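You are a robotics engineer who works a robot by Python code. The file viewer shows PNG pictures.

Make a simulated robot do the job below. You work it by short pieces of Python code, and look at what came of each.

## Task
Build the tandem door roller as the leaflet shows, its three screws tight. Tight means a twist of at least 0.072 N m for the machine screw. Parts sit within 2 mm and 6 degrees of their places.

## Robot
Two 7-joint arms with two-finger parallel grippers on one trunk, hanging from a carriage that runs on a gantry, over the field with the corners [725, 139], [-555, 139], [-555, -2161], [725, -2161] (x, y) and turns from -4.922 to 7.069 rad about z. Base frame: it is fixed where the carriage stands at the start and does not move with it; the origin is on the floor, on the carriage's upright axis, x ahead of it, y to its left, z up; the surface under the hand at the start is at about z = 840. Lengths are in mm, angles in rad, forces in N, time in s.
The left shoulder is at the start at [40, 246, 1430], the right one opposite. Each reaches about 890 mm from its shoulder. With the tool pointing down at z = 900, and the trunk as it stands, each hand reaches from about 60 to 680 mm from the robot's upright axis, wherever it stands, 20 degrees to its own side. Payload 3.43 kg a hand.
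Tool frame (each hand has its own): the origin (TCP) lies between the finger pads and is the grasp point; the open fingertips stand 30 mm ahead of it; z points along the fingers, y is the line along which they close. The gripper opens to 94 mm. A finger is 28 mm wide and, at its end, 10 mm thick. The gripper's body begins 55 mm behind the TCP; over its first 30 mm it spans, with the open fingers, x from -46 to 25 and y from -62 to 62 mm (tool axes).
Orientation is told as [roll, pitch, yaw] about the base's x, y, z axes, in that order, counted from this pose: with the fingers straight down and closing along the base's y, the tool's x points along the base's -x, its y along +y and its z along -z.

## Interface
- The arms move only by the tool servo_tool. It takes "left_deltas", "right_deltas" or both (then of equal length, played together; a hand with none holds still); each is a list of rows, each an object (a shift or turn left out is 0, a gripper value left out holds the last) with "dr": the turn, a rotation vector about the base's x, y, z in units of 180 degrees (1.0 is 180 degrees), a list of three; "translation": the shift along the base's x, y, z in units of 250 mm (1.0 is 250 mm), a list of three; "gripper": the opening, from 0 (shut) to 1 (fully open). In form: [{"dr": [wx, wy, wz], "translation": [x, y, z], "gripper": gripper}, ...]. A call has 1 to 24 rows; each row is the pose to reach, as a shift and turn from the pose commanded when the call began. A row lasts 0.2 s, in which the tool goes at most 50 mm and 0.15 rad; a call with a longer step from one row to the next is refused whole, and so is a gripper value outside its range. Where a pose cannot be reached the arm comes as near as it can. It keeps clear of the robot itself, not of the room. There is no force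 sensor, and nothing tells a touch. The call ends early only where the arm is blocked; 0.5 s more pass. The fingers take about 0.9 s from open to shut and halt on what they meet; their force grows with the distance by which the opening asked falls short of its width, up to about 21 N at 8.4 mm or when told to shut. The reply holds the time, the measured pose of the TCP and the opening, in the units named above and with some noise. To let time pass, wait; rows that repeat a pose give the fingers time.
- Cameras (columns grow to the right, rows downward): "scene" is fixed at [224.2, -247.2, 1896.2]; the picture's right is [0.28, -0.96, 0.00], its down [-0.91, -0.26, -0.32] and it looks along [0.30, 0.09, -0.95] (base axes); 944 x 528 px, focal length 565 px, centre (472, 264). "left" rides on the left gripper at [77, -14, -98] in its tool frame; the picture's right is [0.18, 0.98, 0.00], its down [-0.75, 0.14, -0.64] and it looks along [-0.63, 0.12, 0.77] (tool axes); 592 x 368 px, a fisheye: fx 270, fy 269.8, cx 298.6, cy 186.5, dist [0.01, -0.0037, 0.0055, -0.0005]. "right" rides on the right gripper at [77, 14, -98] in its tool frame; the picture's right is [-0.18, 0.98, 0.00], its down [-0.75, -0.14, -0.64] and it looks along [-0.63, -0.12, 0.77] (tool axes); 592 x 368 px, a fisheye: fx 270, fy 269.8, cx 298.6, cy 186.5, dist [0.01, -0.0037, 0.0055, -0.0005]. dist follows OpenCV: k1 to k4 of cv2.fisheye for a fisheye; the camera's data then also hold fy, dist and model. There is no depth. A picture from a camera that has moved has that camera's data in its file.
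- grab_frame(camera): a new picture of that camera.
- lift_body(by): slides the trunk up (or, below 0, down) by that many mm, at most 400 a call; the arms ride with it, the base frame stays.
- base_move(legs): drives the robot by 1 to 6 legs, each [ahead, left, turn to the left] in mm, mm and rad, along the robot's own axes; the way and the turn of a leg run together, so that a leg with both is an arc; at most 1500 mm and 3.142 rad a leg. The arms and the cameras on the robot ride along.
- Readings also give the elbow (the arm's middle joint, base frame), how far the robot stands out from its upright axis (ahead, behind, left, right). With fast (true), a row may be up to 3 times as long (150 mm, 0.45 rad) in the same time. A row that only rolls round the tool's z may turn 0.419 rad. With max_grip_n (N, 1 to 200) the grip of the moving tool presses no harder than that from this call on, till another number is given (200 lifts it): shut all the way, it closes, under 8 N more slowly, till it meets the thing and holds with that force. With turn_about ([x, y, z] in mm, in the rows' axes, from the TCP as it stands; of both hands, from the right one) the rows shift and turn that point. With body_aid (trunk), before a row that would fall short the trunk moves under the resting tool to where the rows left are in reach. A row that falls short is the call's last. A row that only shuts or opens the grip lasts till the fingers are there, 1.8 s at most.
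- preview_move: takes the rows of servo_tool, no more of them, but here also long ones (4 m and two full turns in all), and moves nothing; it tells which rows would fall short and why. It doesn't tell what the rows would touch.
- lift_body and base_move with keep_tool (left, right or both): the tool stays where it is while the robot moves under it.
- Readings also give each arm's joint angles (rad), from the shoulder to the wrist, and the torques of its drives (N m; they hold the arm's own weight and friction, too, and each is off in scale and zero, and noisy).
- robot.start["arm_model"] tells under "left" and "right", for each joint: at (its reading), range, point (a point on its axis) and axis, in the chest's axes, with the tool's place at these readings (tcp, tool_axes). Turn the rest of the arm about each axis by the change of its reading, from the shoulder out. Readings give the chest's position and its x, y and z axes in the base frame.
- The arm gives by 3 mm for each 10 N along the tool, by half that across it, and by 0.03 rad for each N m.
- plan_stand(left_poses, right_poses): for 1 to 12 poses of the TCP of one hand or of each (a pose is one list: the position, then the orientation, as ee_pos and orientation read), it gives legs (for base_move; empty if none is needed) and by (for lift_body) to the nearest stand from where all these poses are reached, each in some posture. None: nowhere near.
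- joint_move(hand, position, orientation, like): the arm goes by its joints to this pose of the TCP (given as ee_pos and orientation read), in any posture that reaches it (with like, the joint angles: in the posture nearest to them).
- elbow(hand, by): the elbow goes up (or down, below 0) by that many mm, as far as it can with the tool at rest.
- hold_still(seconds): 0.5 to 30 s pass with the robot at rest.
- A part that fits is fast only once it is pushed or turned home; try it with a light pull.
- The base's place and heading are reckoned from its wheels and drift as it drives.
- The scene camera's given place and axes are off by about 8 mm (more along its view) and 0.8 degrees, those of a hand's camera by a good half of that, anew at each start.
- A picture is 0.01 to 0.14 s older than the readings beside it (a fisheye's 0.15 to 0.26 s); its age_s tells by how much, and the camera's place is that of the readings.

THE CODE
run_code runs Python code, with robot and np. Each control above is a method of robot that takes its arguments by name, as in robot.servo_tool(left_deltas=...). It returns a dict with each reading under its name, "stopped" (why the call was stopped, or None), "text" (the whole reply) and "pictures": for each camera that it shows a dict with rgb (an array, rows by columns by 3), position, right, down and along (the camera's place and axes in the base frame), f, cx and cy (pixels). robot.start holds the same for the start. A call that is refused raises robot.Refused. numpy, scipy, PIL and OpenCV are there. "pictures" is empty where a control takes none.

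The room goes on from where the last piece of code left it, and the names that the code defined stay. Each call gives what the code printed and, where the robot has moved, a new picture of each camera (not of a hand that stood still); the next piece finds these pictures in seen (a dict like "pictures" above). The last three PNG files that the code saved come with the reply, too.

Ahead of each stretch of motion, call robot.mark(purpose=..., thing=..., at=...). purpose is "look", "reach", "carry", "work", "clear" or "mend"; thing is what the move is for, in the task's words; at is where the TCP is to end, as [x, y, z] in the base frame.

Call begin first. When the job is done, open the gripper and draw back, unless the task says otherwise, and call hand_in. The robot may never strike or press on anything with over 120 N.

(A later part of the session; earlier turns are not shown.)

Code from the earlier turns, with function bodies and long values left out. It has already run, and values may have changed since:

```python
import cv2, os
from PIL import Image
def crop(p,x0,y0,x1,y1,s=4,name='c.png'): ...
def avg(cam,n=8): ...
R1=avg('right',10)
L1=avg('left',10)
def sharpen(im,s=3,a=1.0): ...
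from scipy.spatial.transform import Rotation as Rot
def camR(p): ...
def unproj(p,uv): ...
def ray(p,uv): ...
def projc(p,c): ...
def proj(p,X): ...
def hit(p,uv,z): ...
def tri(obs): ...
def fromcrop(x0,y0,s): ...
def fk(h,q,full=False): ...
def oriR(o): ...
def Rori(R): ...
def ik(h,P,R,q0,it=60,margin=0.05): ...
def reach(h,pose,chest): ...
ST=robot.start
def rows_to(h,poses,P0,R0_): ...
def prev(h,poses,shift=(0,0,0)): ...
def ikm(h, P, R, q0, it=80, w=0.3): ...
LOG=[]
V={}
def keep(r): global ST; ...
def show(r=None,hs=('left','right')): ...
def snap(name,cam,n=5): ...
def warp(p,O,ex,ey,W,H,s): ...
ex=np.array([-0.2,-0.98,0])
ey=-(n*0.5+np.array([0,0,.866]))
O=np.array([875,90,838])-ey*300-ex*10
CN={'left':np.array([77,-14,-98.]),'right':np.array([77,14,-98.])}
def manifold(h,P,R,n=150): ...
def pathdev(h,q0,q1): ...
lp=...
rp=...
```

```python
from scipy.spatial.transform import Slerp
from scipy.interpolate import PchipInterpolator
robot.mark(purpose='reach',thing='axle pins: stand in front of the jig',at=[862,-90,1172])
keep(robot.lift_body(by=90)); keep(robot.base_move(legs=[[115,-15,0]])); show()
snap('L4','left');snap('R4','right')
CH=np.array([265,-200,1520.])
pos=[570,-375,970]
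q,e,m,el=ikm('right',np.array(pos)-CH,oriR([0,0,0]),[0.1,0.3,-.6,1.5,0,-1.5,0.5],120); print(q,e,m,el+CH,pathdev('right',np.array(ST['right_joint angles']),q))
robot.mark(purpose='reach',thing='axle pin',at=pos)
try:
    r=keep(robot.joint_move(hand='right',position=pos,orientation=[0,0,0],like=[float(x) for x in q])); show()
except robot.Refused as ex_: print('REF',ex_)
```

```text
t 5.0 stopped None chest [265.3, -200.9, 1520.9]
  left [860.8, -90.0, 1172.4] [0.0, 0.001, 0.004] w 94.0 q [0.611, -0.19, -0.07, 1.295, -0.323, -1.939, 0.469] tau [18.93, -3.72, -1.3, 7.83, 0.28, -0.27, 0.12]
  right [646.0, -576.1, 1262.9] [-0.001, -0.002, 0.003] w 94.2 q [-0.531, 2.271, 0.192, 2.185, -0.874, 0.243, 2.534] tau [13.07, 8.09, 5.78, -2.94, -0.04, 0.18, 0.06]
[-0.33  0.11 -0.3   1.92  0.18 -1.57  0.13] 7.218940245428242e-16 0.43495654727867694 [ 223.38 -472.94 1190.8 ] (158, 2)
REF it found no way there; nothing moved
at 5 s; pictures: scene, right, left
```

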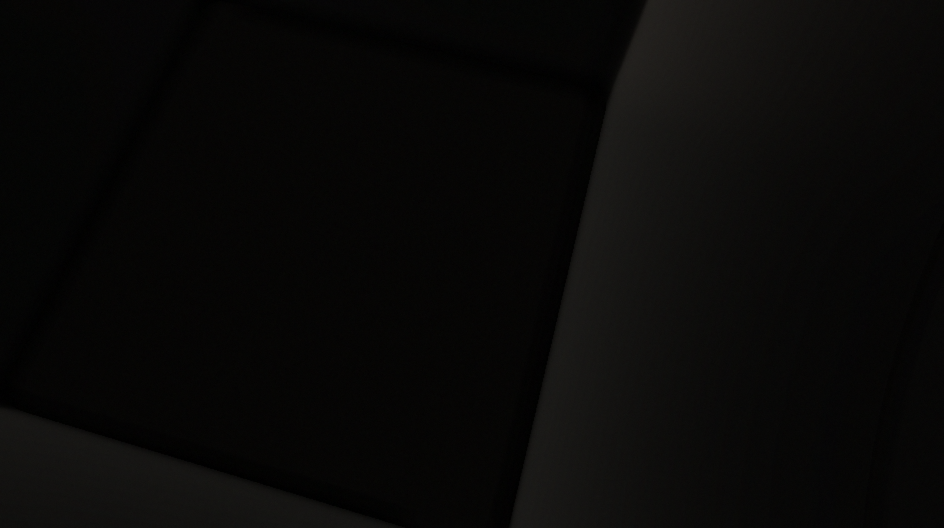

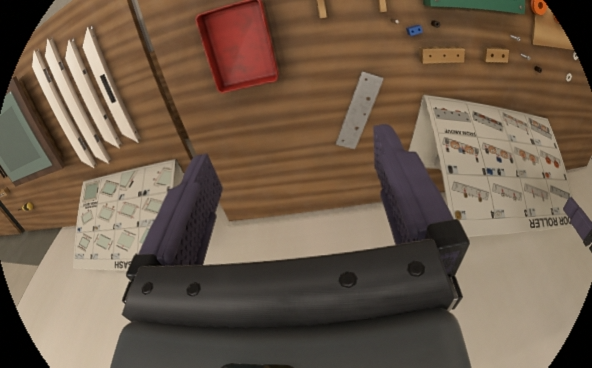

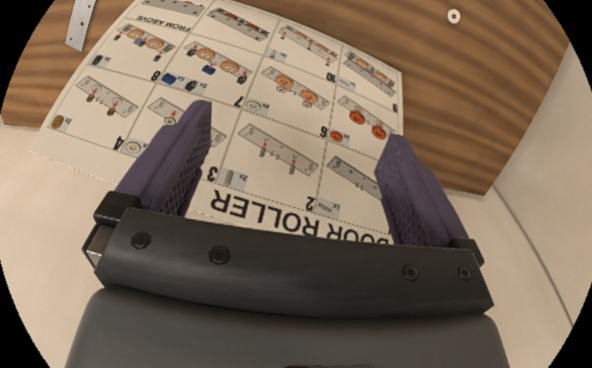

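```python
Image.fromarray(sharpen(warp(V['L4'],O,ex,ey,460,320,3.4),4,1.0)).save('a.png')
done=False
q0=np.array(ST['right_joint angles'])
for pos in [[570,-375,970],[575,-420,1010],[600,-480,1030]]:
    cands=[]
    for q2 in [0.1,0.3,0.5,0.7]:
        q,e=ik('right',np.array(pos)-CH,oriR([0,0,0]),[-0.2,q2,-.3-q2,1.9,0.2+q2,-1.55,0],60)
        if e==0: cands.append(q)
    for q in cands:
        tilt=max(np.arccos(-fk('right',q0+(q-q0)*t)[1][2,2]) for t in np.linspace(0.05,.95,19))
        print(pos,q,pathdev('right',q0,q),round(tilt,2))
        robot.mark(purpose='reach',thing='axle pin',at=pos)
        try:
            r=keep(robot.joint_move(hand='right',position=pos,orientation=[0,0,0],like=[float(x) for x in q])); show(); done=True; break
        except robot.Refused as ex_: print('REF',ex_)
    if done: break
```

```text
[570, -375, 970] [-0.32  0.12 -0.34  1.91  0.34 -1.57  0.02] (161, 1) 0.81
REF it found no way there; nothing moved
[570, -375, 970] [-0.3   0.13 -0.38  1.91  0.5  -1.58 -0.1 ] (165, 1) 0.86
REF it found no way there; nothing moved
[570, -375, 970] [-0.28  0.14 -0.42  1.89  0.66 -1.58 -0.21] (170, 1) 0.91
REF it found no way there; nothing moved
[570, -375, 970] [-0.26  0.15 -0.46  1.88  0.81 -1.59 -0.33] (175, 1) 0.96
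REF it found no way there; nothing moved
[575, -420, 1010] [-0.34  0.11 -0.2   2.04  0.31 -1.68 -0.09] (143, 0) 0.86
REF it found no way there; nothing moved
[575, -420, 1010] [-0.33  0.15 -0.26  2.03  0.48 -1.69 -0.18] (147, 0) 0.91
REF it found no way there; nothing moved
[575, -420, 1010] [-0.3   0.19 -0.33  2.02  0.66 -1.7  -0.28] (152, 0) 0.96
REF it found no way there; nothing moved
[575, -420, 1010] [-0.27  0.23 -0.39  2.01  0.82 -1.72 -0.38] (156, 0) 1.0
REF it found no way there; nothing moved
[600, -480, 1030] [-0.28  0.04  0.01  2.03  0.25 -1.76 -0.25] (154, 0) 0.96
REF it found no way there; nothing moved
[600, -480, 1030] [-0.27  0.1  -0.06  2.02  0.44 -1.76 -0.35] (158, 0) 1.0
REF it found no way there; nothing moved
[600, -480, 1030] [-0.26  0.15 -0.12  2.01  0.6  -1.77 -0.43] (162, 0) 1.04
REF it found no way there; nothing moved
[600, -480, 1030] [-0.23  0.21 -0.2   2.    0.79 -1.79 -0.54] (168, 0) 1.09
REF it found no way there; nothing moved
at 5 s; pictures: scene, a.png
```

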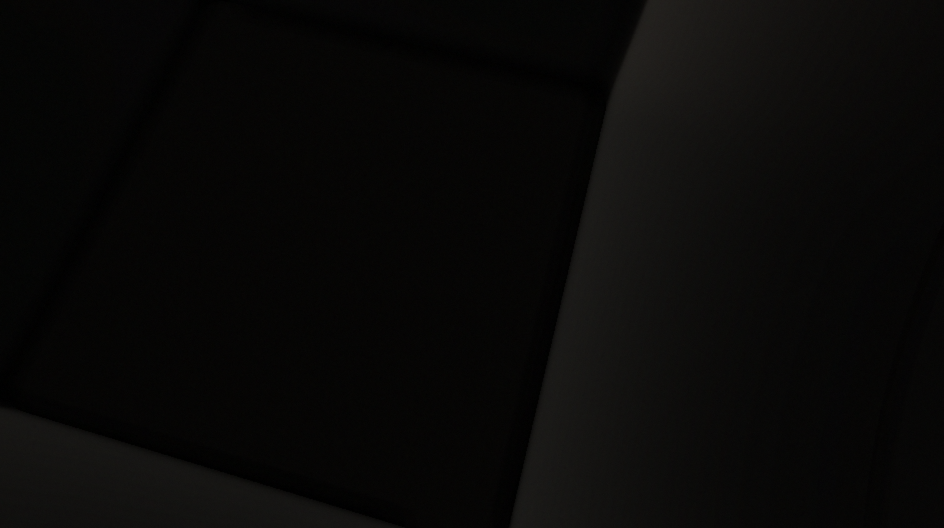

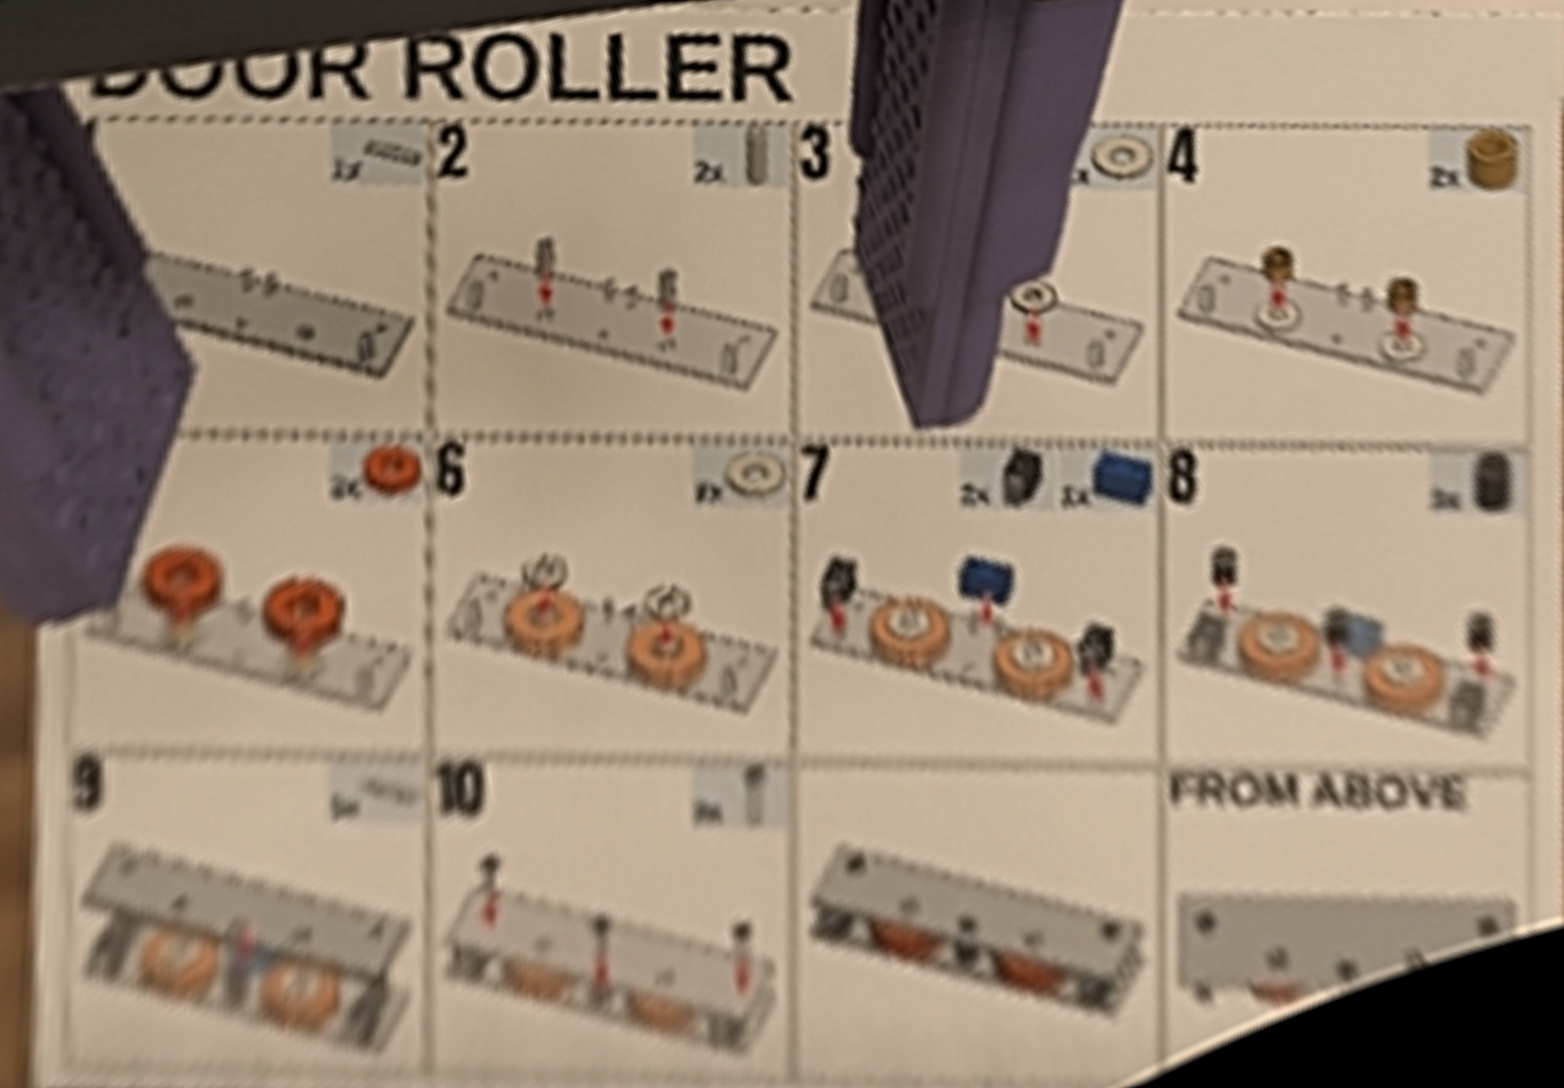

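```python
rp=[[570,-375,970,0,0,0],[637,-393,870,0,0,0],[545,-245,960,0,0,0],[545,-245,900,0,0,0],[545,-170,900,0,0,0],[428,-246,870,0,0,0],[418,-188,870,0,0,0],[451,-165,880,0,0,0],[545,-280,890,0,0,1.57],[545,-210,900,0,0,1.57],[480,-520,870,0,0,1],[822,-472,870,0,0,-0.4],[560,-140,1080,0,0,1.5],[560,-284,1080,0,0,1.5],[540,-210,1080,0,0,1.5]]
for p in rp:
    q,e,m,el=ikm('right',np.array(p[:3])-CH,oriR(p[3:]),[1.0,0.6,-1.8,1.7,-1.0,-0.3,2.7-p[5]],80); print(p,q,round(e,3),round(m,2),el+CH)
pos=[570,-375,970]
for q in sorted(manifold('right',pos,oriR([0,0,0])),key=lambda q:q[1]):
    tilt=max(np.arccos(-fk('right',q0+(q-q0)*t)[1][2,2]) for t in np.linspace(0.05,.95,19))
    print(q,pathdev('right',q0,q),round(tilt,2))
```

```text
[570, -375, 970, 0, 0, 0] [ 1.02  0.68 -1.87  1.85 -1.03 -0.58  2.65] 0.0 0.43 [ 540.94 -634.93 1363.6 ]
[637, -393, 870, 0, 0, 0] [ 0.79  0.56 -1.67  1.33 -0.87 -0.5   2.2 ] 0.0 0.6 [ 519.24 -598.62 1304.08]
[545, -245, 960, 0, 0, 0] [ 0.98  0.29 -1.88  1.7  -1.14 -0.62  2.93] 0.0 0.32 [ 576.69 -515.28 1327.23]
[545, -245, 900, 0, 0, 0] [ 0.73  0.31 -1.69  1.49 -1.06 -0.75  2.59] 0.0 0.41 [ 523.77 -520.68 1270.32]
[545, -170, 900, 0, 0, 0] [ 0.66  0.11 -1.58  1.3  -1.12 -0.82  2.56] 0.0 0.35 [ 512.44 -452.54 1250.42]
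[428, -246, 870, 0, 0, 0] [ 0.31  0.41 -1.48  1.61 -0.82 -1.09  2.25] 0.0 0.64 [ 407.02 -551.64 1213.04]
[418, -188, 870, 0, 0, 0] [ 0.23  0.26 -1.41  1.51 -0.78 -1.18  2.15] 0.0 0.66 [ 387.37 -503.34 1194.89]
[451, -165, 880, 0, 0, 0] [ 0.26  0.18 -1.33  1.43 -0.89 -1.19  2.18] 0.0 0.57 [ 399.54 -476.11 1194.55]
[545, -280, 890, 0, 0, 1.57] [ 0.76  0.39 -1.76  1.53 -0.97 -0.71  0.98] 0.0 0.5 [ 525.04 -547.14 1280.96]
[545, -210, 900, 0, 0, 1.57] [ 0.8   0.19 -1.79  1.42 -1.05 -0.68  1.13] 0.0 0.42 [ 543.35 -480.64 1279.68]
[480, -520, 870, 0, 0, 1] [ 0.47  1.03 -1.59  1.72 -0.55 -0.61  0.93] 0.0 0.79 [ 395.28 -719.65 1338.83]
[822, -472, 870, 0, 0, -0.4] [ 0.98  0.06 -2.56  0.26 -0.54  0.59  2.83] 0.014 0.01 [ 573.2 -449.3 1310.7]
[560, -140, 1080, 0, 0, 1.5] [ 1.47 -0.1  -2.05  1.76 -1.12 -0.18  1.92] 0.0 0.3 [ 636.09 -383.39 1473.33]
[560, -284, 1080, 0, 0, 1.5] [ 1.49  0.32 -2.12  2.08 -1.09 -0.34  1.77] 0.0 0.38 [ 632.79 -527.12 1478.13]
[540, -210, 1080, 0, 0, 1.5] [ 1.49  0.07 -2.11  1.99 -1.1  -0.28  1.95] 0.0 0.37 [ 642.56 -441.62 1477.85]
[-0.22 -0.07  0.07  1.81 -1.31 -1.62  1.22] (172, 4) 0.39
[-0.29 -0.01 -0.02  1.87 -0.89 -1.59  0.91] (159, 3) 0.48
[-0.34  0.07 -0.18  1.92 -0.24 -1.57  0.43] (153, 2) 0.65
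[-0.34  0.1  -0.27  1.92  0.07 -1.57  0.21] (156, 2) 0.73
[-0.29  0.14 -0.41  1.9   0.59 -1.58 -0.16] (168, 1) 0.89
[-0.13  0.18 -0.62  1.79  1.41 -1.64 -0.77] (197, 0) 1.15
[ 1.38  0.46 -2.39  1.89 -0.72 -0.42  2.88] (123, 0) 0.48
[ 1.12  0.64 -2.01  1.86 -0.96 -0.54  2.7 ] (145, 0) 0.29
[ 0.39  0.64 -1.01  1.79 -1.41 -0.9   2.37] (180, 1) 0.11
[ 0.67  0.71 -1.4   1.82 -1.24 -0.74  2.49] (170, 0) 0.11
at 5 s; pictures: none, as the robot has not moved
```

```python
pos=[570,-375,970]
robot.mark(purpose='reach',thing='axle pin',at=pos)
for like in [[1.02,0.68,-1.87,1.85,-1.03,-0.58,2.65],[1.38,0.46,-2.39,1.89,-0.72,-0.42,2.88],[0.39,0.64,-1.01,1.79,-1.41,-0.9,2.37],None]:
    try:
        kw={'like':like} if like else {}
        r=keep(robot.joint_move(hand='right',position=pos,orientation=[0,0,0],**kw)); show(); print(like); break
    except robot.Refused as ex_: print('REF',ex_)
```

```text
REF it found no way there; nothing moved
REF it found no way there; nothing moved
REF it found no way there; nothing moved
REF it found no way there; nothing moved
at 5 s; pictures: scene
```

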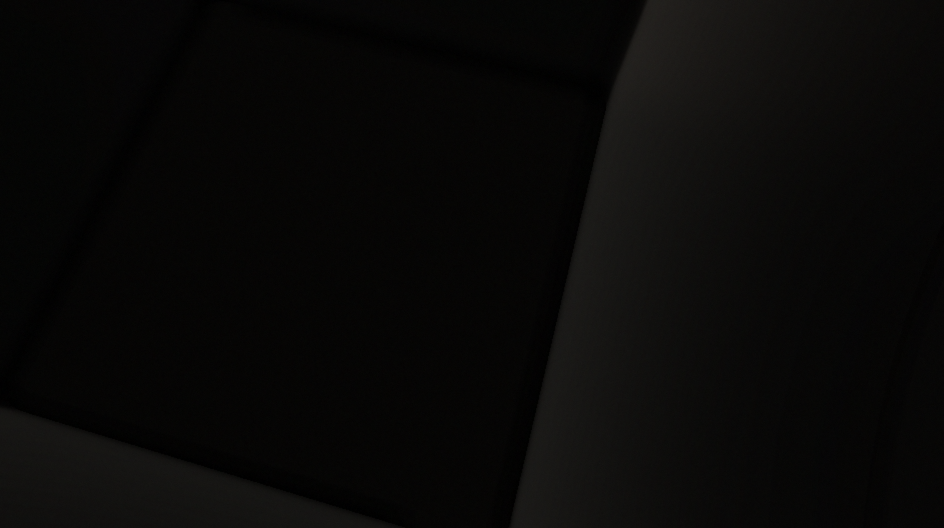

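```python
CMD={}; GR={'left':1.0,'right':1.0}
RN={'left':None,'right':None}
def nomR(h):
    s=1 if h=='left' else -1
    return np.array([[0.1841*s,-0.7540,-0.6305],[0.9829,0.1410*s,0.1183*s],[0,-0.6415,0.7671]])
def tcp_from_cam(p):
    h=p['cam']; U,_,Vt=np.linalg.svd(nomR(h)); R=camR(p)@(U@Vt).T
    return p['position']-R@CN[h],R
for k in ['L2','L4','R2','R4']:
    P,R=tcp_from_cam(V[k]); print(k,P,Rori(R)*1000,V[k]['ee'],V[k]['ori'],fk(V[k]['cam'],V[k]['q'])[0]+V[k]['chest'])
def plan(h,wps,vmax=40,wmax=0.13,minrows=1,rad=25,ease=True):
    # wps: list of (P,R); rounded polyline, sampled with easing
    P=[CMD[h][0]]+[np.array(w[0],float) for w in wps]; Rs=[CMD[h][1]]+[w[1] for w in wps]
    sl=Slerp(np.arange(len(P)),Rot.from_matrix(np.array(Rs)))
    pts=[];par=[]
    def seg(a,b,ta,tb):
        for t in np.linspace(0,1,30,endpoint=False): pts.append(a+(b-a)*t);par.append(ta+(tb-ta)*t)
    cur=P[0];tc=0
    for i in range(1,len(P)-1):
        la=np.linalg.norm(P[i]-P[i-1]);lb_=np.linalg.norm(P[i+1]-P[i]); r=min(rad,la/2,lb_/2)
        fa=r/max(la,1e-6);fb=r/max(lb_,1e-6)
        a=P[i]+(P[i-1]-P[i])*fa;b=P[i]+(P[i+1]-P[i])*fb
        seg(cur,a,tc,i-fa)
        for t in np.linspace(0,1,30,endpoint=False):
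            pts.append((1-t)**2*a+2*t*(1-t)*P[i]+t*t*b);par.append((1-t)**2*(i-fa)+2*t*(1-t)*i+t*t*(i+fb))
        cur=b;tc=i+fb
    seg(cur,P[-1],tc,len(P)-1); pts.append(P[-1]);par.append(len(P)-1)
    pts=np.array(pts);par=np.clip(np.array(par),0,len(P)-1); Q=sl(par)
    ds=np.maximum(np.linalg.norm(np.diff(pts,axis=0),axis=1)/vmax,(Q[1:]*Q[:-1].inv()).magnitude()/wmax)+1e-9
    s=np.r_[0,np.cumsum(ds)]; T=s[-1]
    n=max(minrows,int(np.ceil(T+(1.3 if ease and T>0.6 else 0))))
    w=np.ones(n)
    if ease and n>=3:
        w[0]=.45;w[-1]=.25
    u=np.cumsum(w)/w.sum()*T
    return [(np.array([np.interp(x,s,pts[:,k]) for k in range(3)]),sl(min(np.interp(x,s,par),len(P)-1)).as_matrix()) for x in u]
def mkrows(h,poses,g=None):
    P0,Rr=CMD[h]; rows=[]
    for i,(P,R) in enumerate(poses):
        row={'translation':[float(x) for x in (P-P0)/250],'dr':[float(x) for x in Rot.from_matrix(R@Rr.T).as_rotvec()/np.pi]}
        if g is not None:
            gi=g[i] if hasattr(g,'__len__') else g
            if gi is not None: row['gripper']=float(np.clip(gi/94,0,1))
        rows.append(row)
    return rows
def play(hp,g=None,check=True,**kw):
    # hp: {hand: poses}; g: {hand: opening mm or list}
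    g=g or {}; n=max(len(v) for v in hp.values())
    hp={h:v+[v[-1]]*(n-len(v)) for h,v in hp.items()}
    g={h:(list(v)+[v[-1]]*(n-len(v)) if hasattr(v,'__len__') else [v]*n) for h,v in g.items() if v is not None}
    for i in range(0,n,24):
        args={h+'_deltas':mkrows(h,v[i:i+24],g[h][i:i+24] if h in g else None) for h,v in hp.items()}
        if check:
            t=robot.preview_move(**args)['text']
            if 'every row is in reach' not in t or 'short' in t: raise RuntimeError(t)
        r=keep(robot.servo_tool(**args,**kw))
        for h,v in hp.items(): CMD[h]=v[i:i+24][-1]
        LOG[-1]['cmd']=dict(CMD)
        if r['stopped']: print('STOPPED',r['stopped'],r['text']); raise RuntimeError('stopped')
    return r
def Y(yaw): return oriR([0,0,yaw])
def go(h,wps,g=None,vmax=40,minrows=1,rad=25,**kw):
    w=[];R=CMD[h][1]
    for x in wps:
        if len(x)==2: w.append((np.array(x[0],float),x[1]));R=x[1]
        else:
            if len(x)==4: R=Y(x[3])
            w.append((np.array(x[:3],float),R))
    return play({h:plan(h,w,vmax,minrows=minrows,rad=rad)},{h:g},**kw)
CMD['left']=(np.array([860.9,-91.0,1172.0]),oriR([0,0,0.003]))
robot.mark(purpose='reach',thing='axle pin',at=[480,105,960])
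go('left',[[720,-10,1020,0],[480,105,960,0]],g=40,rad=80); show()
snap('L5','left'); P,R=tcp_from_cam(V['L5']); print(P,Rori(R)*1000)
pos=[570,-375,970]
robot.mark(purpose='reach',thing='axle pin',at=pos)
try:
    r=keep(robot.joint_move(hand='right',position=pos,orientation=[0,0,0],like=[1.02,0.68,-1.87,1.85,-1.03,-0.58,2.65])); show(); snap('R5','right')
except robot.Refused as ex_: print('REF',ex_)
```

```text
L2 [ 746.87  -75.38 1081.11] [0.87 0.07 1.81] [ 747.   -75.  1082.5] [0. 0. 0.] [ 746.53  -77.58 1082.47]
L4 [ 859.98  -90.3  1170.5 ] [0.52 0.14 0.7 ] [ 860.8  -90.  1172.4] [0. 0. 0.] [ 860.53  -92.3  1172.52]
R2 [ 531.85 -561.49 1169.9 ] [0.02 0.01 3.98] [ 530.7 -560.6 1173.5] [-0. -0.  0.] [ 529.67 -563.   1172.59]
R4 [ 648.18 -577.19 1260.43] [-0.31 -0.34  3.06] [ 646.  -576.1 1262.9] [-0. -0.  0.] [ 644.32 -577.32 1262.68]
t 8.1 stopped None chest [265.6, -200.9, 1520.9]
  left [479.1, 105.5, 960.0] [-0.002, -0.002, 0.003] w 39.9 q [-0.564, -0.182, 0.389, 2.047, -0.522, -1.44, 0.096] tau [-1.98, 1.18, -0.37, 7.81, 0.38, -0.4, 0.13]
  right [646.2, -576.1, 1262.9] [-0.001, -0.002, 0.003] w 94.2 q [-0.531, 2.271, 0.192, 2.185, -0.874, 0.243, 2.534] tau [12.73, 8.79, 5.67, -3.2, -0.06, 0.2, 0.1]
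[480.14 107.4  959.77] [-0.47 -3.57  0.65]
REF it found no way there; nothing moved
at 8 s; pictures: scene, left
```

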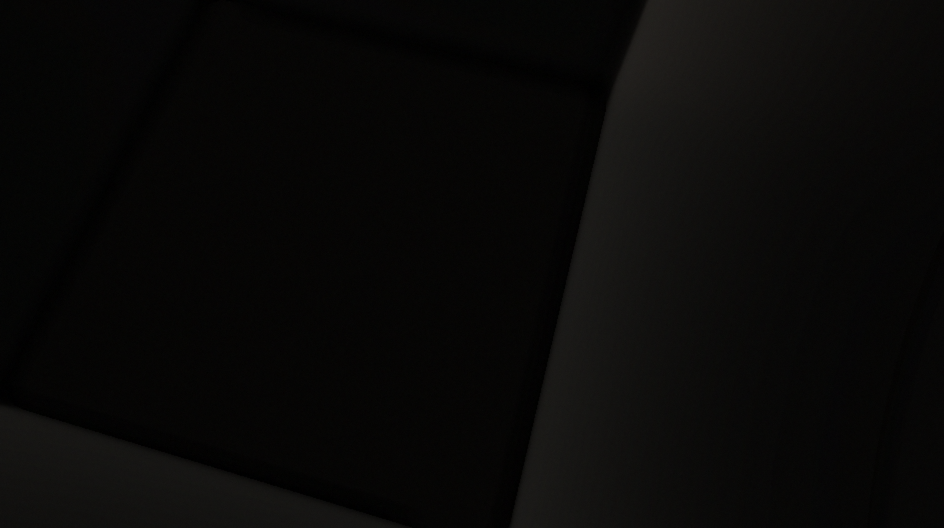

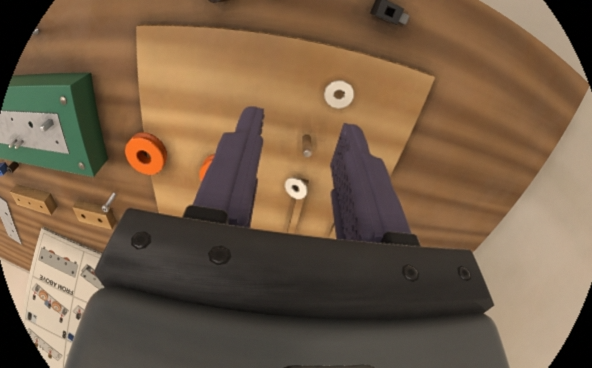

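```python
print(prev('right',[[620,-520,1150,0,0,0]])); print(prev('right',[[600,-450,1100,0,0,0]])); print(prev('right',[[570,-375,970,0,0,0]]))
done=False
for pos in [[590,-420,1050],[600,-460,1110],[620,-520,1180],[646,-576,1262]]:
    q,e,m,el=ikm('right',np.array(pos)-CH,oriR([0,0,0]),[1.02,0.68,-1.87,1.85,-1.03,-0.58,2.65],80)
    print(pos,q,round(e,3),pathdev('right',q0,q))
    robot.mark(purpose='reach',thing='axle pin',at=pos)
    try:
        r=keep(robot.joint_move(hand='right',position=pos,orientation=[0,0,0],like=[float(x) for x in q])); show(); done=True; break
    except robot.Refused as ex_: print('REF',ex_)
```

```text
every row is in reach
right hand would fall short: row 1 (row 1: joint 1, 2 at its end (1 is at the shoulder); short by 14.0 mm and 0.0 rad; another posture of the arm reaches the last pose; with body_aid the robot looks for a place from which the rows are in reach)
right hand would fall short: row 1 (row 1: joint 1, 2 at its end (1 is at the shoulder); short by 167.0 mm and 0.0 rad; another posture of the arm reaches the last pose; with body_aid the robot looks for a place from which the rows are in reach)
[590, -420, 1050] [ 1.31  0.82 -1.99  2.05 -1.09 -0.43  2.74] 0.0 (127, 0)
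t 12.4 stopped None chest [265.7, -200.8, 1518.6]
  left [480.5, 105.8, 961.7] [0.0, -0.002, 0.003] w 39.9 q [-0.557, -0.185, 0.408, 2.051, -0.595, -1.449, 0.152] tau [-1.66, 1.42, -0.39, 7.69, 0.39, -0.21, 0.12]
  right [590.2, -419.6, 1050.4] [-0.001, -0.003, 0.003] w 94.2 q [1.267, 0.836, -1.932, 2.059, -1.127, -0.449, 2.73] tau [14.31, 1.34, 5.58, 2.04, -0.08, 0.11, 0.07]
at 12 s; pictures: scene, right
```

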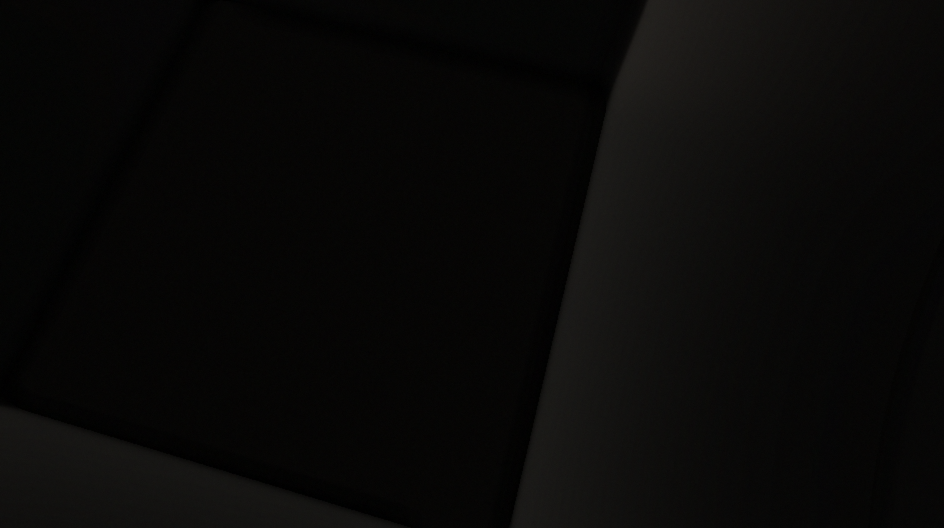

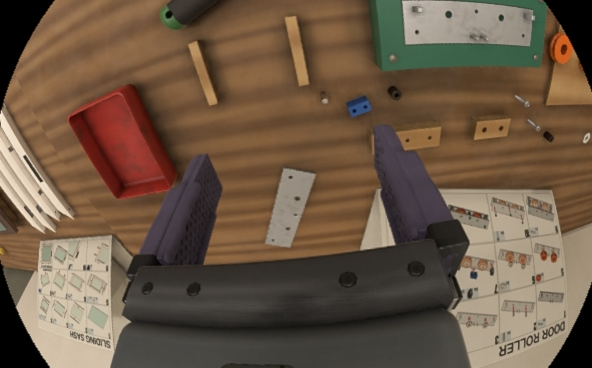

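```python
HE={h:(CN[h].copy(),(lambda U,_,Vt:U@Vt)(*np.linalg.svd(nomR(h)))) for h in CN}
def setpose(p,he=None):
    t,Rc=(he or HE)[p['cam']]; R=oriR(p['ori']); M=R@Rc
    p['position']=p['ee']+R@t; p['right'],p['down'],p['along']=M.T.copy(); return p
def snap(name,cam,n=5):
    p=avg(cam,n); p['cam']=cam; p['name']=name; p['given']=(p['position'].copy(),camR(p))
    p['ee']=np.array(ST[cam+'_ee_pos']); p['ori']=np.array(ST[cam+'_orientation']); p['w']=ST[cam+'_gripper_width']; p['q']=np.array(ST[cam+'_joint angles']); p['chest']=np.array(ST['chest position']); p['cmd']=CMD.get(cam)
    V[name]=setpose(p); return p
for p,h,n in [(L1,'left','L1'),(R1,'right','R1')]:
    s=robot.start; p.update(cam=h,name=n,ee=np.array(s[h+'_ee_pos']),ori=np.array(s[h+'_orientation']),w=94,q=np.array(s[h+'_joint angles']),chest=np.array(s['chest position'])); V[n]=p
for k,p in V.items():
    if k[0]!='S': setpose(p)
CMD['right']=(np.array([590,-420,1050.]),Y(0))
snap('R5','right'); snap('L6','left')
print(hit(V['L6'],(307,138),843),hit(V['R5'],(323,94),840))
robot.mark(purpose='reach',thing='axle pin',at=[575,-385,955])
play({'right':plan('right',[(np.array([575,-385,955]),Y(0))]),'left':plan('left',[(np.array([505,118,925]),Y(0))])},{'right':40}); show()
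snap('R6','right'); snap('L7','left')
crop(V['L7'],0,0,592,260,2.7,'a.png');crop(V['R6'],0,0,592,260,2.7,'b.png')
```

```text
[523.34 122.22 843.  ] [ 630.89 -397.99  840.  ]
t 13.7 stopped None chest [265.7, -200.7, 1519.3]
  left [504.7, 118.8, 926.4] [-0.002, -0.002, 0.003] w 39.9 q [-0.482, -0.082, 0.361, 1.888, -0.543, -1.381, 0.176] tau [-0.38, 1.87, 0.19, 7.68, 0.25, -0.23, 0.11]
  right [575.2, -384.5, 955.7] [-0.003, 0.0, 0.003] w 39.7 q [1.077, 0.66, -1.988, 1.815, -0.934, -0.539, 2.632] tau [15.0, 1.74, 5.47, 3.34, 0.11, 0.18, 0.0]
at 14 s; pictures: scene, right, left, a.png, b.png
```

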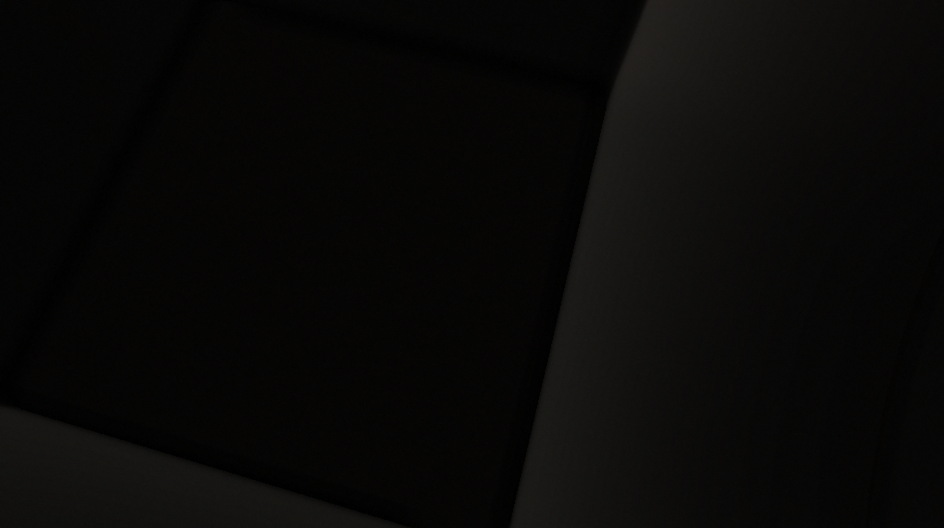

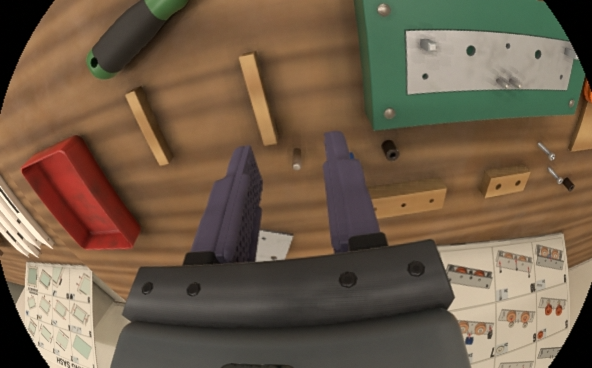

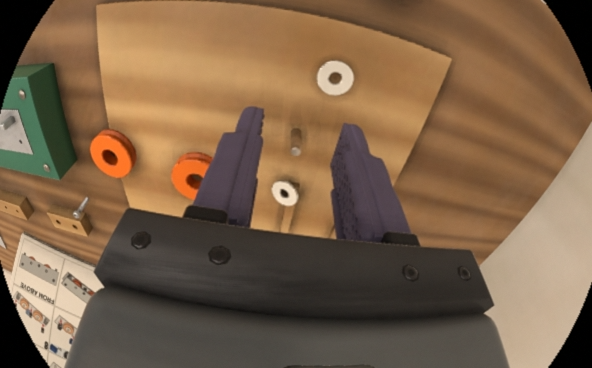

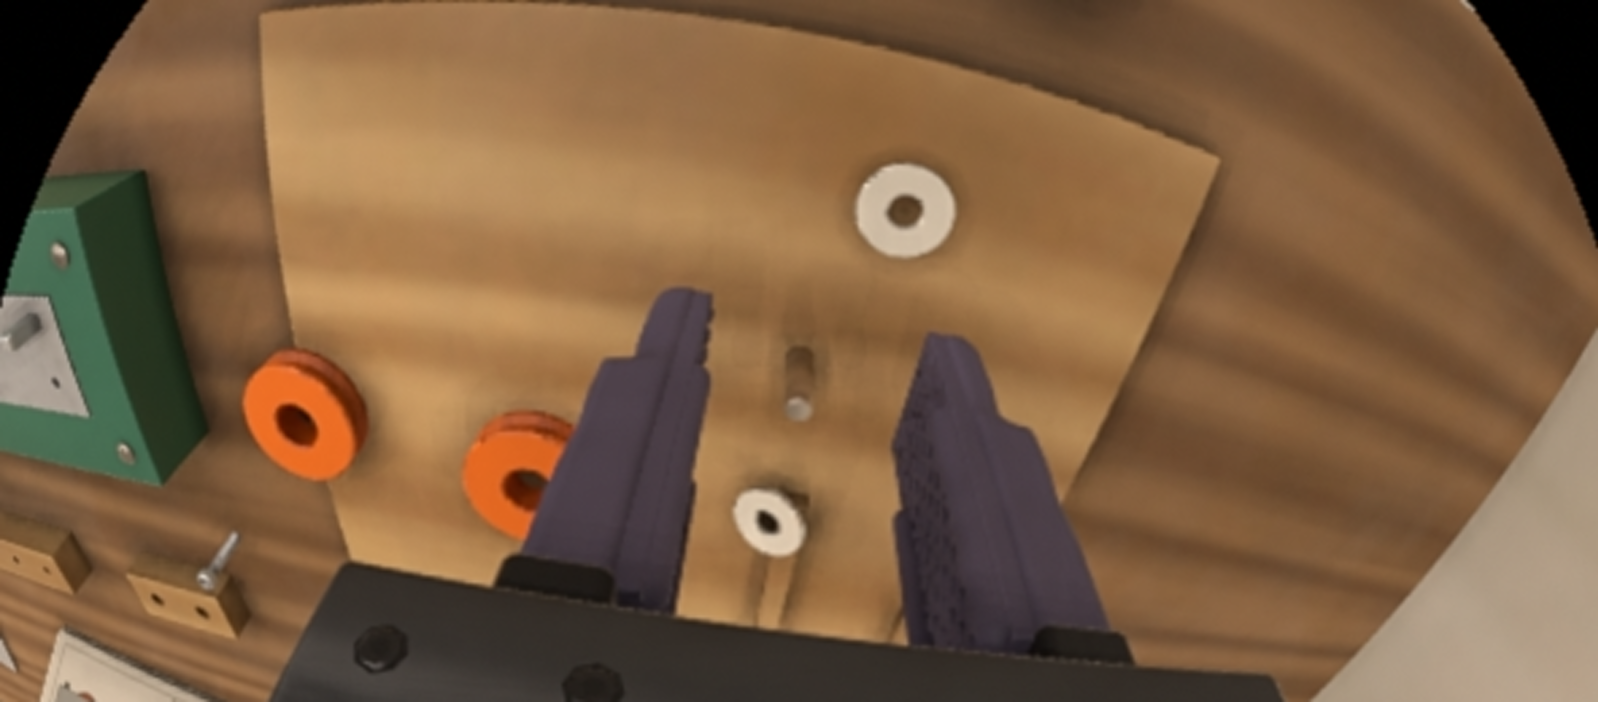

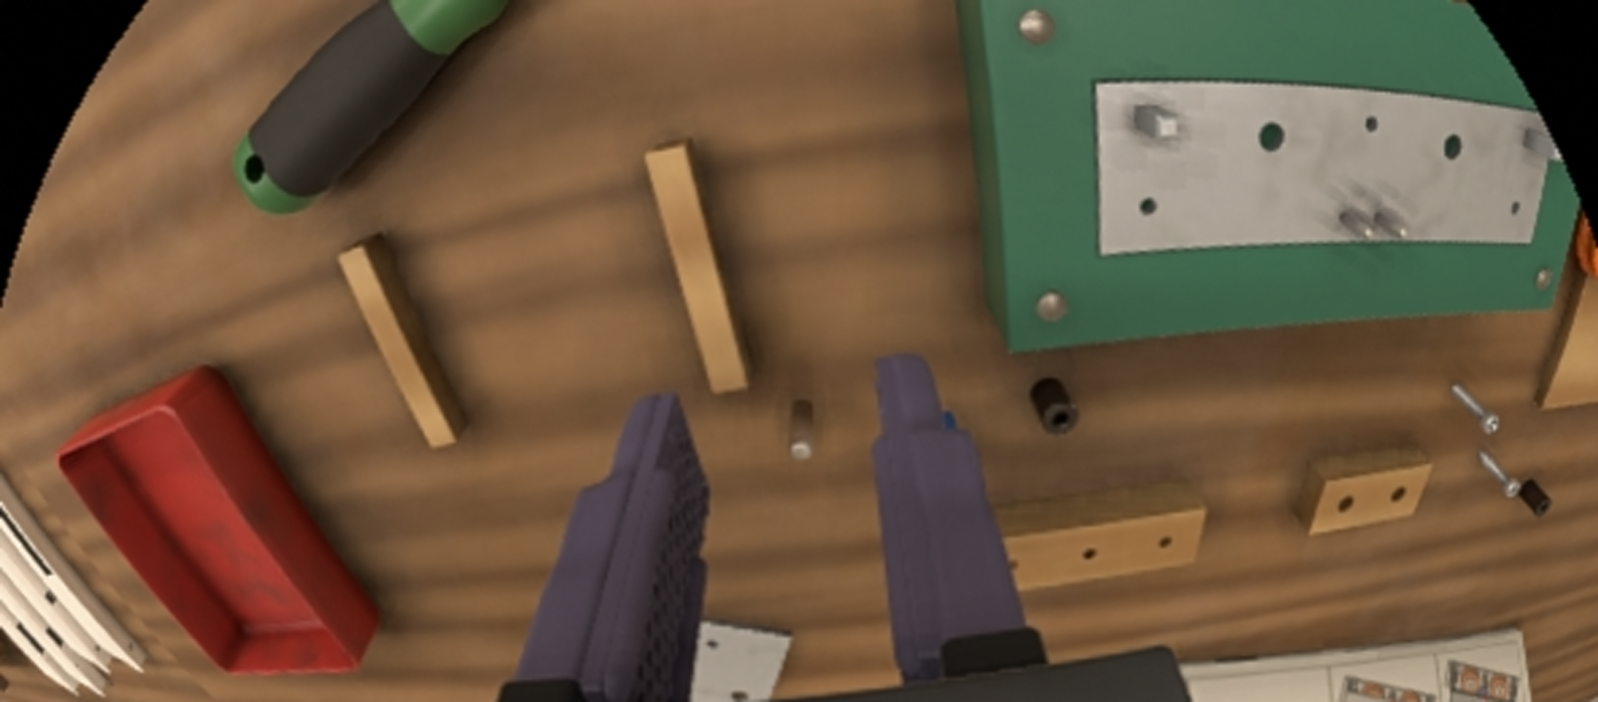

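```python
def tile(items,name,s=8,cols=4,hw=(24,28),gam=1.0):
    ims=[]
    for it in items:
        p,(u,v)=it[:2]; im=p['rgb']; u=int(round(u));v=int(round(v)); a,b=hw
        pad=cv2.copyMakeBorder(im,80,80,80,80,cv2.BORDER_CONSTANT)
        c=cv2.resize(pad[v-b+80:v+b+80,u-a+80:u+a+80],None,fx=s,fy=s,interpolation=cv2.INTER_CUBIC)
        if gam!=1: c=(255*(c/255.)**gam).astype(np.uint8)
        c=np.ascontiguousarray(c)
        for x in range(u-a,u+a):
            if x%10==0: X=int((x-u+a+.5)*s); cv2.line(c,(X,0),(X,8),(255,255,0),1); cv2.putText(c,str(x),(X-12,20),0,.4,(255,255,0),1)
        for y in range(v-b,v+b):
            if y%10==0: Yy=int((y-v+b+.5)*s); cv2.line(c,(0,Yy),(8,Yy),(255,255,0),1); cv2.putText(c,str(y),(9,Yy+4),0,.4,(255,255,0),1)
        if len(it)>2:
            for m in np.reshape(it[2],(-1,2)):
                cv2.circle(c,(int(round((m[0]-u+a+.5)*s)),int(round((m[1]-v+b+.5)*s))),1,(0,255,0),-1)
        cv2.putText(c,p.get('name',''),(30,2*b*s-8),0,.5,(0,255,255),1)
        ims.append(c)
    while len(ims)%cols: ims.append(np.zeros_like(ims[0]))
    Image.fromarray(np.vstack([np.hstack(ims[i:i+cols]) for i in range(0,len(ims),cols)])).save(name)
tile([(V['L2'],(195,135)),(V['L2'],(392,165)),(V['L7'],(248,135)),(V['L7'],(348,155)),(V['R2'],(207,185)),(V['R2'],(390,160)),(V['R6'],(245,178)),(V['R6'],(340,163))],'a.png',s=8,hw=(24,42),gam=.6)
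```

```text
at 14 s; pictures: a.png
```

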